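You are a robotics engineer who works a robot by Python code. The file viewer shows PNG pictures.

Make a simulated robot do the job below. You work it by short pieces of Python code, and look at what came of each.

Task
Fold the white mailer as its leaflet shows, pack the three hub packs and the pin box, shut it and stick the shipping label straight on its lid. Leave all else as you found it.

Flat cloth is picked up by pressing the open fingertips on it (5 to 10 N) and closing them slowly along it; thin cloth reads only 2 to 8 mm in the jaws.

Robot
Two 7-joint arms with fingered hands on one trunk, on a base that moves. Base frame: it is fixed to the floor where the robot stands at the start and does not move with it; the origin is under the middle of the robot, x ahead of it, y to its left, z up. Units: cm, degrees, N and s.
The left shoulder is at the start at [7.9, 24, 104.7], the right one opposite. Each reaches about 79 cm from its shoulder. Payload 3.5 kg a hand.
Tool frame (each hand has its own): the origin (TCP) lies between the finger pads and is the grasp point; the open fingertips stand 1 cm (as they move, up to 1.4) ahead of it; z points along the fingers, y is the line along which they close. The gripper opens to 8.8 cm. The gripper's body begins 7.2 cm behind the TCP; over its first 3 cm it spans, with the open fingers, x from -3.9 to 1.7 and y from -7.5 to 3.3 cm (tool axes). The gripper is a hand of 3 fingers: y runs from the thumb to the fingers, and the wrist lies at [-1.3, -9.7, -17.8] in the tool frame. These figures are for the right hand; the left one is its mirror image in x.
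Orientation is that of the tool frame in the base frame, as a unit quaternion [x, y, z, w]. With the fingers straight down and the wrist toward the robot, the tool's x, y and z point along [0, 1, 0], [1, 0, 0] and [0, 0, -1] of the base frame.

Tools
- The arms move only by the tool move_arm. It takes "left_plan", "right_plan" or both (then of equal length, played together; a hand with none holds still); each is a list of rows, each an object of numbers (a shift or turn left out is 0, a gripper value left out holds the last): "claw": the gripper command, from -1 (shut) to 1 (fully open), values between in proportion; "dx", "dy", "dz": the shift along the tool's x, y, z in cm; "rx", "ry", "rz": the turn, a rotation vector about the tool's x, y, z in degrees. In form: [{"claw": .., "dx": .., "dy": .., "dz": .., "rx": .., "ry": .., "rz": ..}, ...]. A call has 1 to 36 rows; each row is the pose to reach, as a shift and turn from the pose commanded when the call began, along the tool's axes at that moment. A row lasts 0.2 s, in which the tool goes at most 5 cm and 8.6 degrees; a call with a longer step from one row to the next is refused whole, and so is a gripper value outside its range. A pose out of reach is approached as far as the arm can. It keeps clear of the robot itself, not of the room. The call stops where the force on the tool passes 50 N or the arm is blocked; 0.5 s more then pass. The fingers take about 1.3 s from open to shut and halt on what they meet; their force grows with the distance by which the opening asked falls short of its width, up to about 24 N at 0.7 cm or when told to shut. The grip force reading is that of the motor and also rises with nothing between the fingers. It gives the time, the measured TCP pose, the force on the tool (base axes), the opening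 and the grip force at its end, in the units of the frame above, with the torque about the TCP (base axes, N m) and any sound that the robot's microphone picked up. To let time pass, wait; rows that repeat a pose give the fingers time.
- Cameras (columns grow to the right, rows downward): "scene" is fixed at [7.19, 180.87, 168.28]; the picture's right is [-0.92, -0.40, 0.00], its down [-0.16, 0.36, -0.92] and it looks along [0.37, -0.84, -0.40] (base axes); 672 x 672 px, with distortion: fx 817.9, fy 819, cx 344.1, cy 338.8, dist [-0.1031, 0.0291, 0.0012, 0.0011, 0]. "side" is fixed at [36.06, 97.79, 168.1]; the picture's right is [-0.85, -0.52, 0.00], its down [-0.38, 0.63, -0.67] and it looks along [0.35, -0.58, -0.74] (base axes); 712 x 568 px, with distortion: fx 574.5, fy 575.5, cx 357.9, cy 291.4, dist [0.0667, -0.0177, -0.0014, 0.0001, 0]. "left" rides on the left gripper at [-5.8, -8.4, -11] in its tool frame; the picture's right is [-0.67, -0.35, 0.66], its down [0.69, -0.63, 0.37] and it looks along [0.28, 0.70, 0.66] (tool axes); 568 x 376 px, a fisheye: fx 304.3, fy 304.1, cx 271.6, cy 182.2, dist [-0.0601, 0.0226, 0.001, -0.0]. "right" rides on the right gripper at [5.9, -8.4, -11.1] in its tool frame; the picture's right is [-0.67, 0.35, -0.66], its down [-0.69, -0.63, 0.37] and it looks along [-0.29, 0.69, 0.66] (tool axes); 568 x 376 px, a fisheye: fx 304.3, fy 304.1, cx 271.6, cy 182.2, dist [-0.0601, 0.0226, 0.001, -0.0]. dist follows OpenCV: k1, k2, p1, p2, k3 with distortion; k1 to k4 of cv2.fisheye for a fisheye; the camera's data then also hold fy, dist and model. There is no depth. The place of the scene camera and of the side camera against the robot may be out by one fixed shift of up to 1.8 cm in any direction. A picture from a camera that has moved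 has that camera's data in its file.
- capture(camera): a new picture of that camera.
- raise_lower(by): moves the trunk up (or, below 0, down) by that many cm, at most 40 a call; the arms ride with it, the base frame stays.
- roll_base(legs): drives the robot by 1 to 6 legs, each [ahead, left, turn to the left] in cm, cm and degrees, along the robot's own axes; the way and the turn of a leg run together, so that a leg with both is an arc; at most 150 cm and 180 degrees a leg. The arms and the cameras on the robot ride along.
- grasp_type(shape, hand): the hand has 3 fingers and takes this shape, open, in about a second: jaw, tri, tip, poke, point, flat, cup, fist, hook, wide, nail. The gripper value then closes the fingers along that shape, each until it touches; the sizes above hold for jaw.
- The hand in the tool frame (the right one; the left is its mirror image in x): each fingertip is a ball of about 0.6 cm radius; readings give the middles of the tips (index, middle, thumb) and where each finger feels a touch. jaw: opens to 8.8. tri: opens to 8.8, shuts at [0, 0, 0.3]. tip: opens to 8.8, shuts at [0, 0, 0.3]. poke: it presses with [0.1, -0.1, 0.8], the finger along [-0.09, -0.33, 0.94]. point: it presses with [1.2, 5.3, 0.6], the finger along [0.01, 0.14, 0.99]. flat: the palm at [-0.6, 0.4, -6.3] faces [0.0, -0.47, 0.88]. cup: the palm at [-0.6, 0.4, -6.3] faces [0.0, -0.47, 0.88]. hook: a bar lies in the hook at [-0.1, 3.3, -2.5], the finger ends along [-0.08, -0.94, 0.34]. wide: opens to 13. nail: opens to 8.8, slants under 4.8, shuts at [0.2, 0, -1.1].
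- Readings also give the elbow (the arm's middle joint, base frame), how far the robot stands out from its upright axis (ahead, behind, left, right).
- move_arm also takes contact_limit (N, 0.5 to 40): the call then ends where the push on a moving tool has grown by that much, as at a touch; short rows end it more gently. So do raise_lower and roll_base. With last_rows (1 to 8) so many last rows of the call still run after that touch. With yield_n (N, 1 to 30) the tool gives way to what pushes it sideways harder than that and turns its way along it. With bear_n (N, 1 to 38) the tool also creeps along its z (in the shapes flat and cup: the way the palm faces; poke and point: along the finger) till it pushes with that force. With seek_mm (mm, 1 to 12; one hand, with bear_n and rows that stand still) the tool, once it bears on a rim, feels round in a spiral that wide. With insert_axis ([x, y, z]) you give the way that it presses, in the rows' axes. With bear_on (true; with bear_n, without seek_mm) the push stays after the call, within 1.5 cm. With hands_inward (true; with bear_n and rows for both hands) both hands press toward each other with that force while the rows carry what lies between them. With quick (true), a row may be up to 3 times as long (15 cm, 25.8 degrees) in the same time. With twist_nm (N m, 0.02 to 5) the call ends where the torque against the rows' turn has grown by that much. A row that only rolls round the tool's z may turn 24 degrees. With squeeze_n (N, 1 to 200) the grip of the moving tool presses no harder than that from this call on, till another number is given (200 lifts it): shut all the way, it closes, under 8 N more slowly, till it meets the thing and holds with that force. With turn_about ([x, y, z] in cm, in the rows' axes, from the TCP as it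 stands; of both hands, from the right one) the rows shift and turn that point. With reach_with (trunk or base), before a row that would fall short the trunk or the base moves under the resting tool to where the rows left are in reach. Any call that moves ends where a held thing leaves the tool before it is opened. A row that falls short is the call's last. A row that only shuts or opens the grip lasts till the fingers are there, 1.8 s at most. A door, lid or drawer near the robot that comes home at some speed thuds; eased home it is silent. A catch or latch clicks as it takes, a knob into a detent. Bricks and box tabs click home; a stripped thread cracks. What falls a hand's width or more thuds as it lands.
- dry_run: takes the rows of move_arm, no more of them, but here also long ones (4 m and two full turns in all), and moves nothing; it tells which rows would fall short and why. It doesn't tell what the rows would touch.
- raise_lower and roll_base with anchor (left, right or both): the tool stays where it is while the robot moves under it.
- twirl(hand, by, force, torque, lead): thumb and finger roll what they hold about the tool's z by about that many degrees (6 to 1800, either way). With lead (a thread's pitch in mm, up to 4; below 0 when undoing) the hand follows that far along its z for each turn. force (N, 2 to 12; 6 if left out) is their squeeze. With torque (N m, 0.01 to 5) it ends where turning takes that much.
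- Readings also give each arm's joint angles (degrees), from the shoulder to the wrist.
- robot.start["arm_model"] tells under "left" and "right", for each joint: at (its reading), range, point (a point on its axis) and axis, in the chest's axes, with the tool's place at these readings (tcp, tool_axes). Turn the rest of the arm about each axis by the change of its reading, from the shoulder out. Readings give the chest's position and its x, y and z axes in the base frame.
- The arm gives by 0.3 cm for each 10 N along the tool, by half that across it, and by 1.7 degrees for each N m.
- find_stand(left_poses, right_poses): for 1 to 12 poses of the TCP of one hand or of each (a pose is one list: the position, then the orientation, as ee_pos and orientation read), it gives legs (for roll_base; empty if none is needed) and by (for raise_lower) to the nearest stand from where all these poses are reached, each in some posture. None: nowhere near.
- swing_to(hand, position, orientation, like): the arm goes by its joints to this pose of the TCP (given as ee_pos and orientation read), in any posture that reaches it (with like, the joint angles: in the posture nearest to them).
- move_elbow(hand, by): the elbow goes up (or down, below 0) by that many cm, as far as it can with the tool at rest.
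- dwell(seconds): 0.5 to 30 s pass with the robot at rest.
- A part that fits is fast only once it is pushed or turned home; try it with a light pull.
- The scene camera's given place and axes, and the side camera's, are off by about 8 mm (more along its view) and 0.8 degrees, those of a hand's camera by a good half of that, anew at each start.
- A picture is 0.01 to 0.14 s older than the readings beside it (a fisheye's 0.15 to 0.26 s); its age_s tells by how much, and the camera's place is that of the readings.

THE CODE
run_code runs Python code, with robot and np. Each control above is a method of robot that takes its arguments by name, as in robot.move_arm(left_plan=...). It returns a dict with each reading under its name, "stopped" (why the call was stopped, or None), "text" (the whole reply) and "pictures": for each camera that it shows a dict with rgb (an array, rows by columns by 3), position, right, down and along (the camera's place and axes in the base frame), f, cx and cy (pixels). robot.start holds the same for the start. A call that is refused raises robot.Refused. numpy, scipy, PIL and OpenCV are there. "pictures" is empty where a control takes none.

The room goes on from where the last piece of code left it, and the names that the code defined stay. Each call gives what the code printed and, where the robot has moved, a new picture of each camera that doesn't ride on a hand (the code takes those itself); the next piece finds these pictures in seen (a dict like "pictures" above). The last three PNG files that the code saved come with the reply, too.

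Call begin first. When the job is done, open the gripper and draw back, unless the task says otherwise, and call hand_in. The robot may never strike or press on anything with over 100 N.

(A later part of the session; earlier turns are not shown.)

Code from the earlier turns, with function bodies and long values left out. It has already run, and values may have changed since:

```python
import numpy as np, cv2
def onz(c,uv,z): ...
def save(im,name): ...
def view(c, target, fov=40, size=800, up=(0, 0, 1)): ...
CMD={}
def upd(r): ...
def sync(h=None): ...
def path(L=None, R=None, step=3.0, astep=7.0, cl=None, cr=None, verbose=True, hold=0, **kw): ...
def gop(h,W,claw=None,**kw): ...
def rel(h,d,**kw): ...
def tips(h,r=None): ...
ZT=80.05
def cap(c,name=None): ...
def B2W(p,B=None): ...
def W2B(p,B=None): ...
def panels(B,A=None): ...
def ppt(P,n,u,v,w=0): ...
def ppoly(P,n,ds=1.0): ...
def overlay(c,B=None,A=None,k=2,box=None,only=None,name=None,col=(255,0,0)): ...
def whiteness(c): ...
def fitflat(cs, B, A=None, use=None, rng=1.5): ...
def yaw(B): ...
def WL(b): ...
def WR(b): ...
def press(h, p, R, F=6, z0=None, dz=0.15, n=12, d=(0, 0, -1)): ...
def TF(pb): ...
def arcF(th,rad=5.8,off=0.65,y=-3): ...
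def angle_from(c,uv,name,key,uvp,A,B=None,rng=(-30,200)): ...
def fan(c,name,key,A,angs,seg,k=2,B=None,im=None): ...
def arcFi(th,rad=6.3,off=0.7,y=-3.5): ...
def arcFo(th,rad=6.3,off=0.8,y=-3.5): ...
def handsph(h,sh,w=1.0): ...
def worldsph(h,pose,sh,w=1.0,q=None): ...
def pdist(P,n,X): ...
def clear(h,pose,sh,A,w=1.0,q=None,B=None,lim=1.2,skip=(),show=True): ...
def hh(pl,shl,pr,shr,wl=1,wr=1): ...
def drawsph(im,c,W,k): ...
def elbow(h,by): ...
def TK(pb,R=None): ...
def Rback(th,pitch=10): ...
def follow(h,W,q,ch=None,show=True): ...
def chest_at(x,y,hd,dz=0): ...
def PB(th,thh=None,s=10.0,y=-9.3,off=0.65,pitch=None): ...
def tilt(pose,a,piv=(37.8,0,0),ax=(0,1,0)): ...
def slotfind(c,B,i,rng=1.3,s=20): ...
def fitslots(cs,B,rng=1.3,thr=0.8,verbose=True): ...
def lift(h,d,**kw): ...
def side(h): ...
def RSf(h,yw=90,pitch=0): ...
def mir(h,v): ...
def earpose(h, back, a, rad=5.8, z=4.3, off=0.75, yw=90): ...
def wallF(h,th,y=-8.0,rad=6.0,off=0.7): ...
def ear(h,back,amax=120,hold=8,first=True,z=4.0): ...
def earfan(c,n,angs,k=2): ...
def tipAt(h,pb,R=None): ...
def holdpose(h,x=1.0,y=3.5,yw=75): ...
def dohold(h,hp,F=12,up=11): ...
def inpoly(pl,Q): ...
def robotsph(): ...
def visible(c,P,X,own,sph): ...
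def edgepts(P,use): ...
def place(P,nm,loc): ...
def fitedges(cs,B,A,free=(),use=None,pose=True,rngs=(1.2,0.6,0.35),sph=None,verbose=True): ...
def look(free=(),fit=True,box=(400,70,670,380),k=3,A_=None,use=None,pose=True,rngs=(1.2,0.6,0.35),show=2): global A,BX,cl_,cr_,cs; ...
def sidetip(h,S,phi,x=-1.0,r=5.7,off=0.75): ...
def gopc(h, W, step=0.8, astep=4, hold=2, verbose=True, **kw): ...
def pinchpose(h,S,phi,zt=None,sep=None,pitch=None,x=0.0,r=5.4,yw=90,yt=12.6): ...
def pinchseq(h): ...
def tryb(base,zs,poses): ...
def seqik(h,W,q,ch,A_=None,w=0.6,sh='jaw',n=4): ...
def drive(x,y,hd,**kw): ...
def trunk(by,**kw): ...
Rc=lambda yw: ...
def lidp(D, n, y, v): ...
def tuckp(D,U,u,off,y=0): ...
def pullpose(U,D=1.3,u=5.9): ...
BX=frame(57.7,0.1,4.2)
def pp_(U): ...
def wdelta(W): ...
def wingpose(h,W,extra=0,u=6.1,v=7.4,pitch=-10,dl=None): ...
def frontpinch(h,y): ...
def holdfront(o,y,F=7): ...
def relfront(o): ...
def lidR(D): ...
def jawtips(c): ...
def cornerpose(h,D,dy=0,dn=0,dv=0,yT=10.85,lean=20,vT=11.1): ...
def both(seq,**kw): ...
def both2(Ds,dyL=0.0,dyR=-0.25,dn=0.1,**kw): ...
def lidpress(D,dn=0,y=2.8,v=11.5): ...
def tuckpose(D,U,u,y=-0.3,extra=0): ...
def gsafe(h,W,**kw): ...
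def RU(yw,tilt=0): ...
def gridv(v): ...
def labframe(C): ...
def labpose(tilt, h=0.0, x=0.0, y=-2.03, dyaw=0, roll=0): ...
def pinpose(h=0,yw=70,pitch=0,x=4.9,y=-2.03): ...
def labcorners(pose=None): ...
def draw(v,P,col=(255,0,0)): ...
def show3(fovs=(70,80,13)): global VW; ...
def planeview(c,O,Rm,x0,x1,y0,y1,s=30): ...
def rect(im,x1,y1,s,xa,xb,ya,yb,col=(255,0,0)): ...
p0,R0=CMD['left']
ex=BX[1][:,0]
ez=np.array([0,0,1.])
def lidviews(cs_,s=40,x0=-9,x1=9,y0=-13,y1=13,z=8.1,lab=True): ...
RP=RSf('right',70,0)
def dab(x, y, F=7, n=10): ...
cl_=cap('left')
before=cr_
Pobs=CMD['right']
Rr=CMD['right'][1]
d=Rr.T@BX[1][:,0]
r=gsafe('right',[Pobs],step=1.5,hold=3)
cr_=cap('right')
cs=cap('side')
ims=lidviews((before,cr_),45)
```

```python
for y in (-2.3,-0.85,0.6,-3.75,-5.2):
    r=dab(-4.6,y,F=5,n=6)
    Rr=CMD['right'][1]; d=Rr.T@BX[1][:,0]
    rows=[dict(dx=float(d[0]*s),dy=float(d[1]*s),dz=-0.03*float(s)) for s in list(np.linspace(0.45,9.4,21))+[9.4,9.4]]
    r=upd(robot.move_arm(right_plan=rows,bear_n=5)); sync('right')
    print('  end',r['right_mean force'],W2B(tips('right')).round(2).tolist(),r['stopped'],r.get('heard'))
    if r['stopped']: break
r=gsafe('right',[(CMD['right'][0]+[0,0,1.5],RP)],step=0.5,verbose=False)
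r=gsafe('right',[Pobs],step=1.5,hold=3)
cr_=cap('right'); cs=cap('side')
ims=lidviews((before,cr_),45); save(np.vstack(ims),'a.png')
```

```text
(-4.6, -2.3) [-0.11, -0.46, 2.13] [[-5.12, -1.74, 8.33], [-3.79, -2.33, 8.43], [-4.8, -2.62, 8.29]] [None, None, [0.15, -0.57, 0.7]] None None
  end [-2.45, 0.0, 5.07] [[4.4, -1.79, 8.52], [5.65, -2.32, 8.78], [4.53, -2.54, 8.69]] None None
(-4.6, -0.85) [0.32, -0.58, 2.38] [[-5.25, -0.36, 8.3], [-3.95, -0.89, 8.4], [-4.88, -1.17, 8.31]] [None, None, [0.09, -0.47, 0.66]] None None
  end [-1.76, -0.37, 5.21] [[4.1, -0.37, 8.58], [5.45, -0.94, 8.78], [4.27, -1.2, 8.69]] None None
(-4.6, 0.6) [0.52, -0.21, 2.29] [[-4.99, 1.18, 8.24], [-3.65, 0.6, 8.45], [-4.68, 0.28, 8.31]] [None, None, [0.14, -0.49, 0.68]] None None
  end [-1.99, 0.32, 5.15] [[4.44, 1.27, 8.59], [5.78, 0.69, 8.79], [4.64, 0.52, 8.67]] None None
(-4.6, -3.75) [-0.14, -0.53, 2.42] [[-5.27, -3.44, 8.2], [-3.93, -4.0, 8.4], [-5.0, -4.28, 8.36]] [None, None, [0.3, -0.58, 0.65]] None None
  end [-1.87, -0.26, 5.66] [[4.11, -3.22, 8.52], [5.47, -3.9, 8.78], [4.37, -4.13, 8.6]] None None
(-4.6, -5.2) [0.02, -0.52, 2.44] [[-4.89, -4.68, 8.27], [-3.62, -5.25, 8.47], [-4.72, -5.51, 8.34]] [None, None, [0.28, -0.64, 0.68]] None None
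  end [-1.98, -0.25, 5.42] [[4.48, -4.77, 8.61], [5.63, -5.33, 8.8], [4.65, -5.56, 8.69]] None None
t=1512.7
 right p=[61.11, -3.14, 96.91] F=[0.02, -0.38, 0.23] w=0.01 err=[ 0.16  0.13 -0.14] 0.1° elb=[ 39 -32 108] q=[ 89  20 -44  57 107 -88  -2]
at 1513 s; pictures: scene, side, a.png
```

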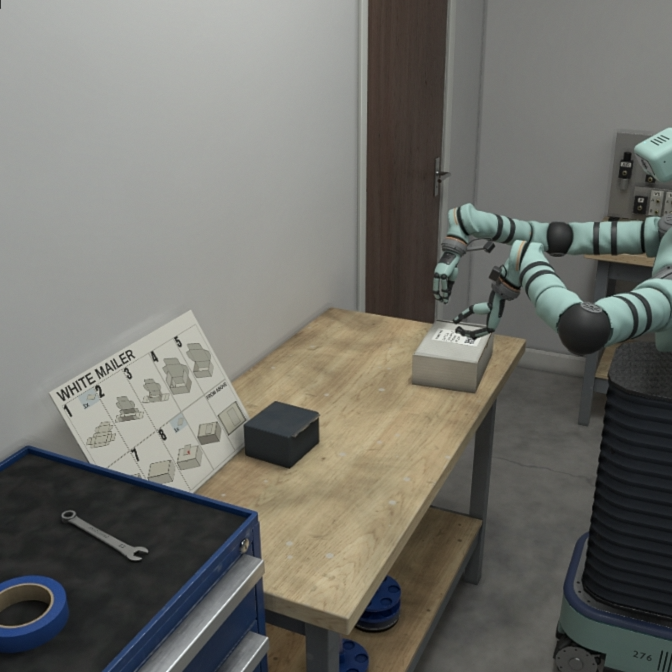

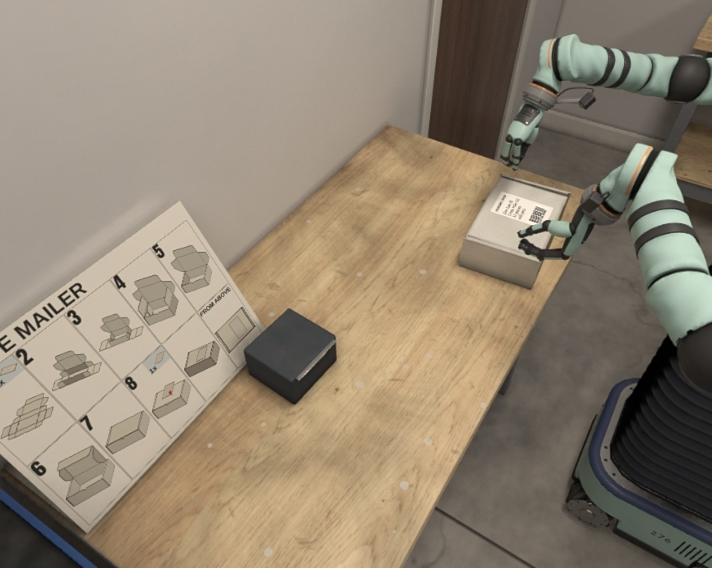

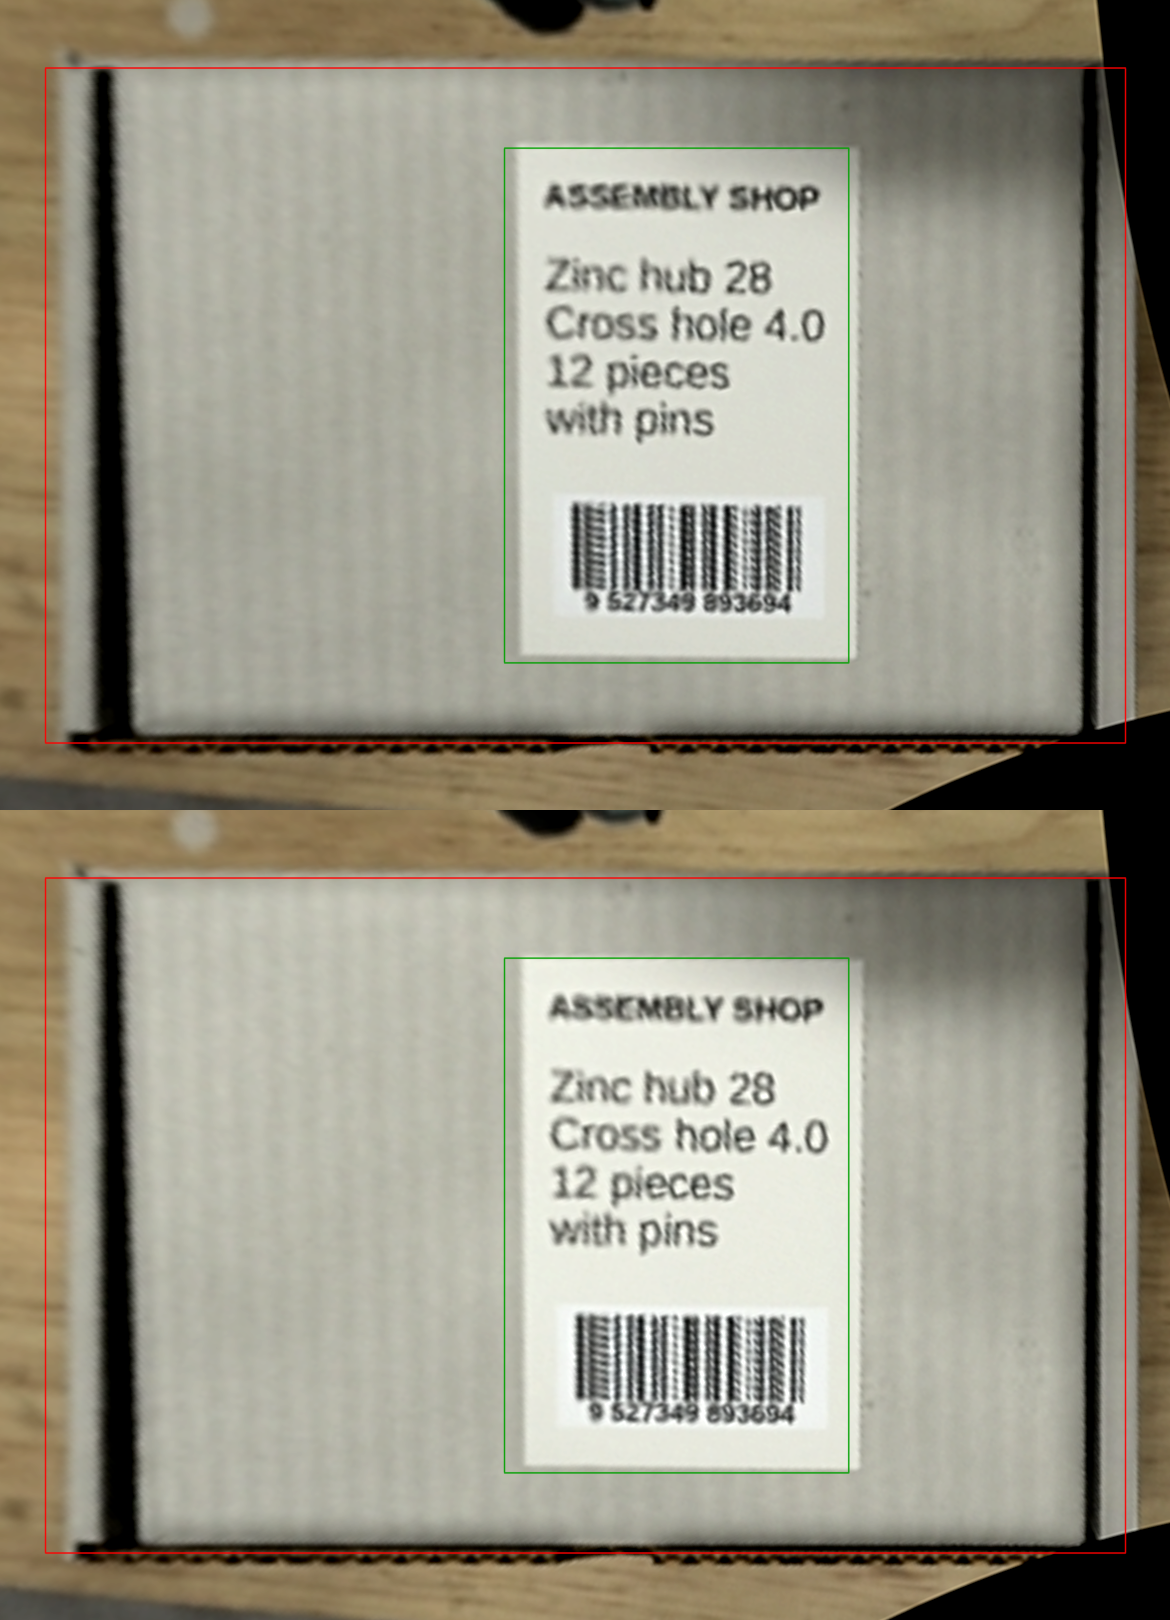

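```python
r=gop('right',[(np.array([56,-10,103.]),RP),(np.array([44,-26,105.]),RP)],step=2.5)
r=rel('left',[-6,4,4],step=2)
r=path(L=[CMD['left']],R=[CMD['right']],cl=1,cr=1,hold=7,squeeze_n=200)
r=upd(robot.dwell(seconds=8)); print(r.get('heard'), r['left_width'], r['right_width'], r['left_ee_pos'], r['right_ee_pos'])
cs=cap('side'); sc=cap('scene'); cr_=cap('right'); cl_=cap('left')
s0=robot.start['pictures']
save(np.hstack([s0['side']['rgb'],cs['rgb']]),'a.png')
save(np.hstack([s0['scene']['rgb'],sc['rgb']]),'b.png')
save(np.hstack([view(cs,B2W([0,0,5]),15,800)['rgb'],view(cr_,B2W([0,0,5]),50,800)['rgb']]),'c.png')
```

```text
t=1518.6
 right p=[43.55, -25.8, 104.63] F=[0.1, 0.3, -0.3] w=0.01 err=[-0.45  0.2  -0.37] 0.1° elb=[ 27 -57 110] q=[ 68  71 -28 118 135 -93  15]
t=1520.8
 left p=[44.1, 25.9, 105.01] F=[0.5, 0.5, -0.2] w=0.7 err=[ 0.12 -0.06  0.02] 0.2° elb=[ 11  42 122] q=[ 51 113 -26 139 110 -84 -98]
t=1528.0
 left p=[44.23, 25.82, 105.01] F=[0.0, 0.05, -0.07] w=8.23 err=[ 0.25 -0.14  0.02] 0.2° elb=[ 11  42 123] q=[ 51 112 -26 139 110 -85 -98]
 right p=[43.58, -25.77, 104.61] F=[-0.01, -0.03, -0.03] w=8.07 err=[-0.42  0.23 -0.39] 0.1° elb=[ 27 -57 110] q=[ 68  71 -28 117 135 -93  15]
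None 8.23 8.07 [44.22, 25.81, 105.01] [43.57, -25.78, 104.62]
at 1536 s; pictures: scene, side, a.png, b.png, c.png
```

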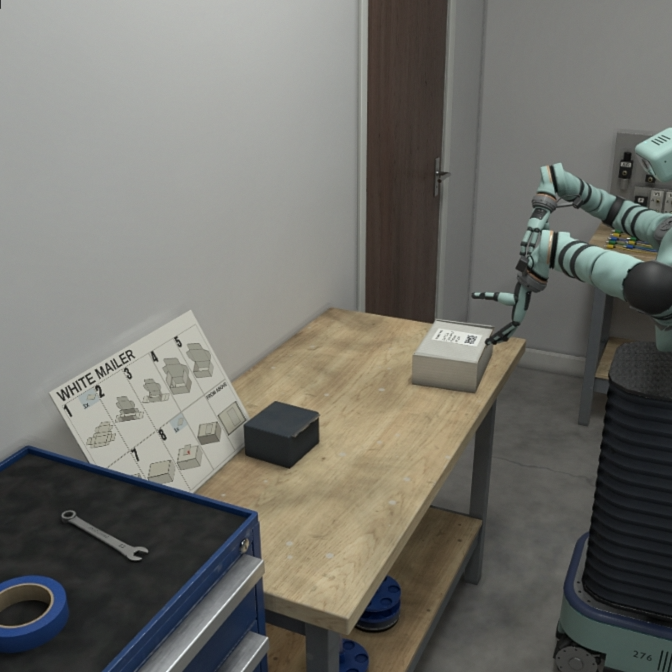

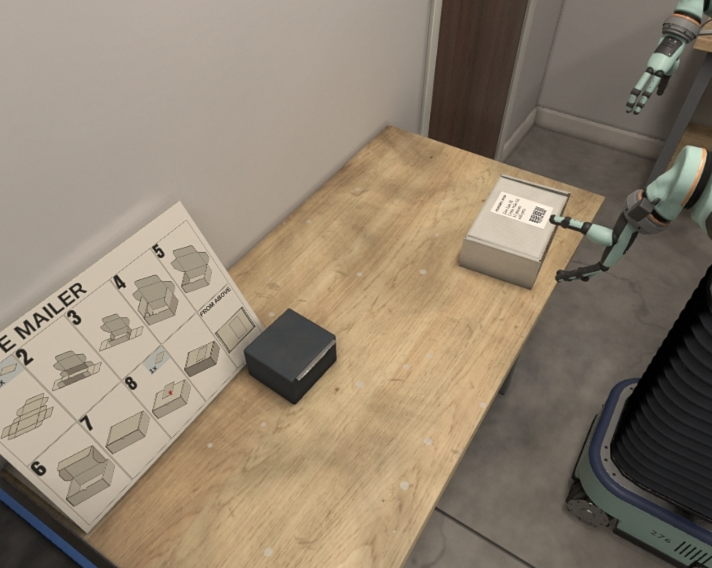

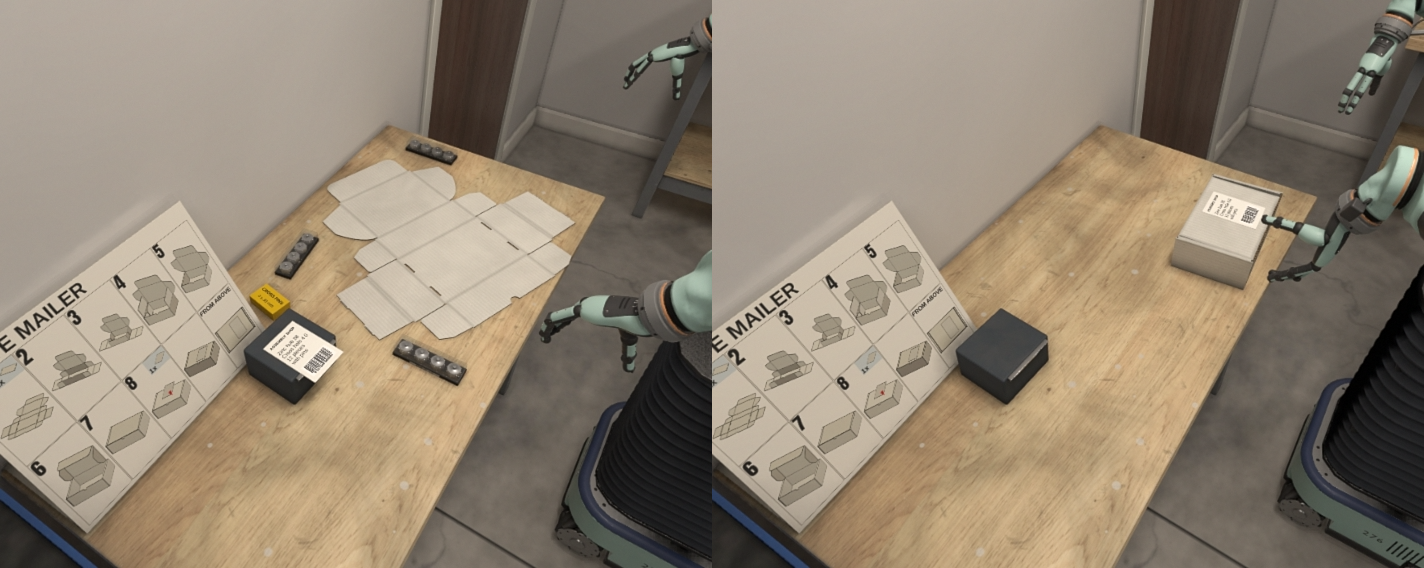

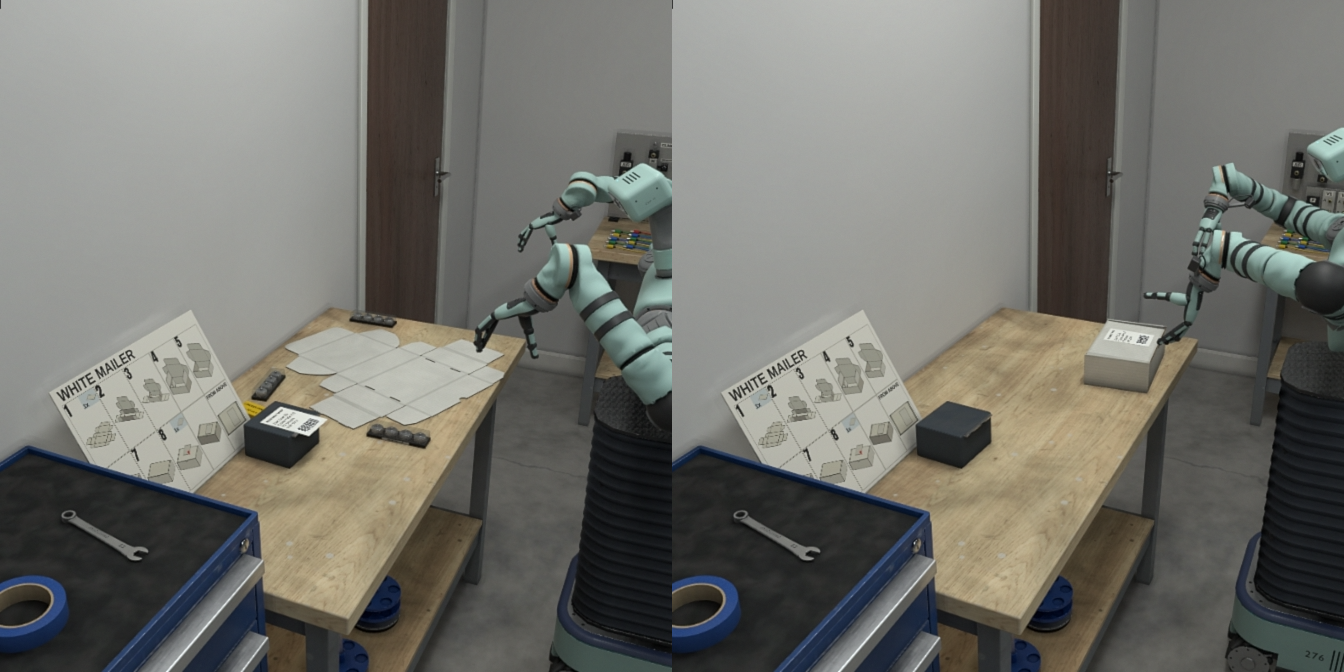

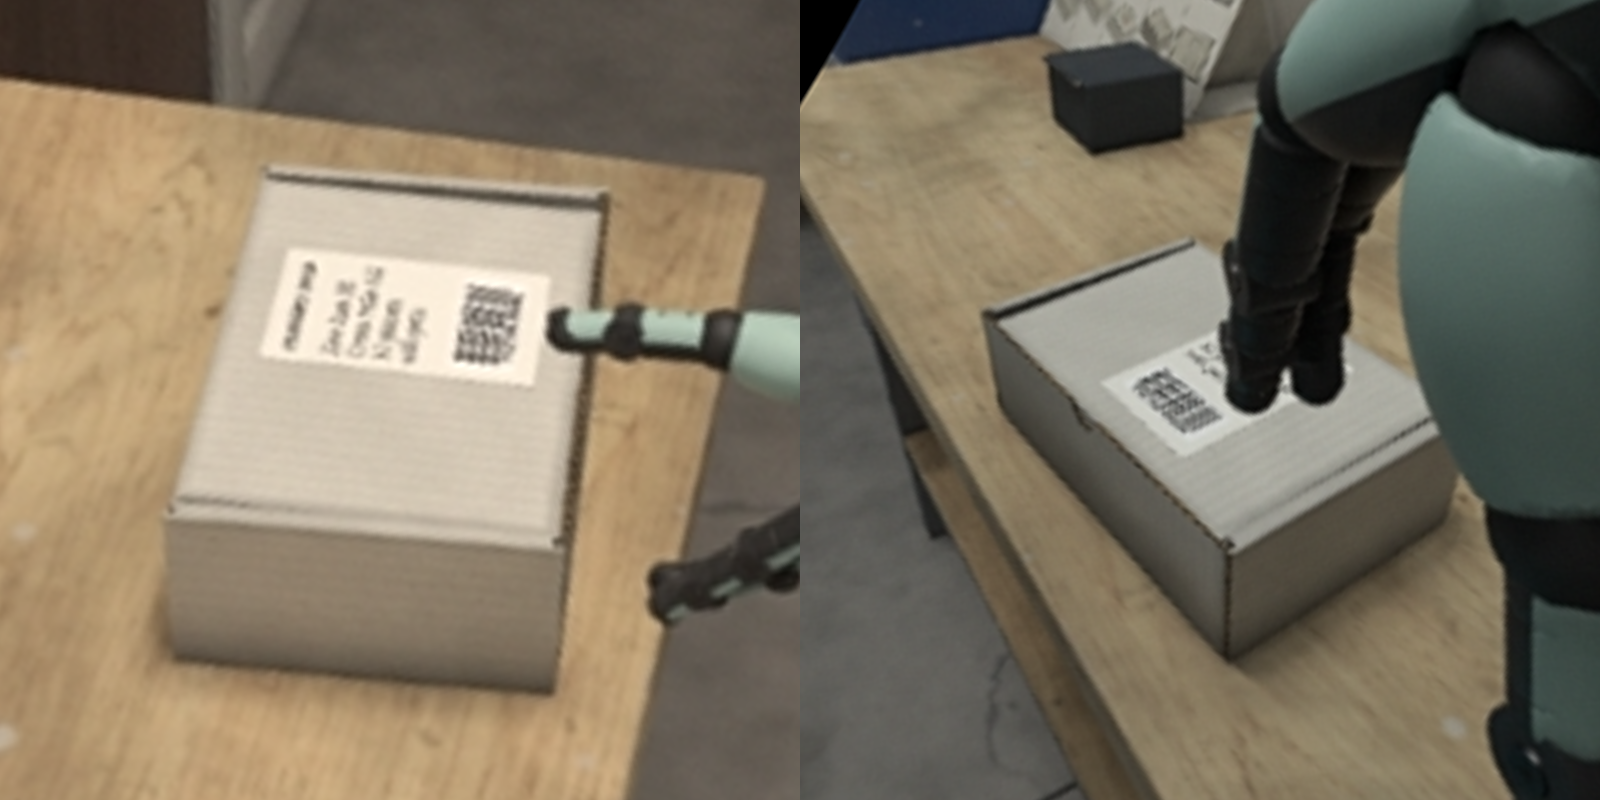

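```python
s=dict(cs); s['rgb']=s0['side']['rgb']
print('floor centre at start',onz(s,(461,259),ZT+0.3).round(1),'now',BX[0].round(1))
im=planeview(before,B2W([0,0,8.0]),BX[1],-9,9,-13,13,45).astype(float).mean(2); im=cv2.GaussianBlur(im,(0,0),1.5); g=np.abs(np.gradient(im,axis=0))
def edge(u0,u1,v0,v1):
    us=np.arange(u0,u1); vs=v0+g[v0:v1,u0:u1].argmax(0); return np.degrees(np.arctan(np.polyfit(us,vs,1)[0]))
print('label near edge',edge(540,840,640,680),'lid front edge',edge(180,1000,715,745))
```

```text
floor centre at start [63.6 10.9 80.4] now [56.6  0.4 80. ]
label near edge 0.6141431295229797 lid front edge -0.0023667869992815907
at 1536 s; pictures: none, as the robot has not moved
```

Request:
hand_in()

```text
Handed in.
```

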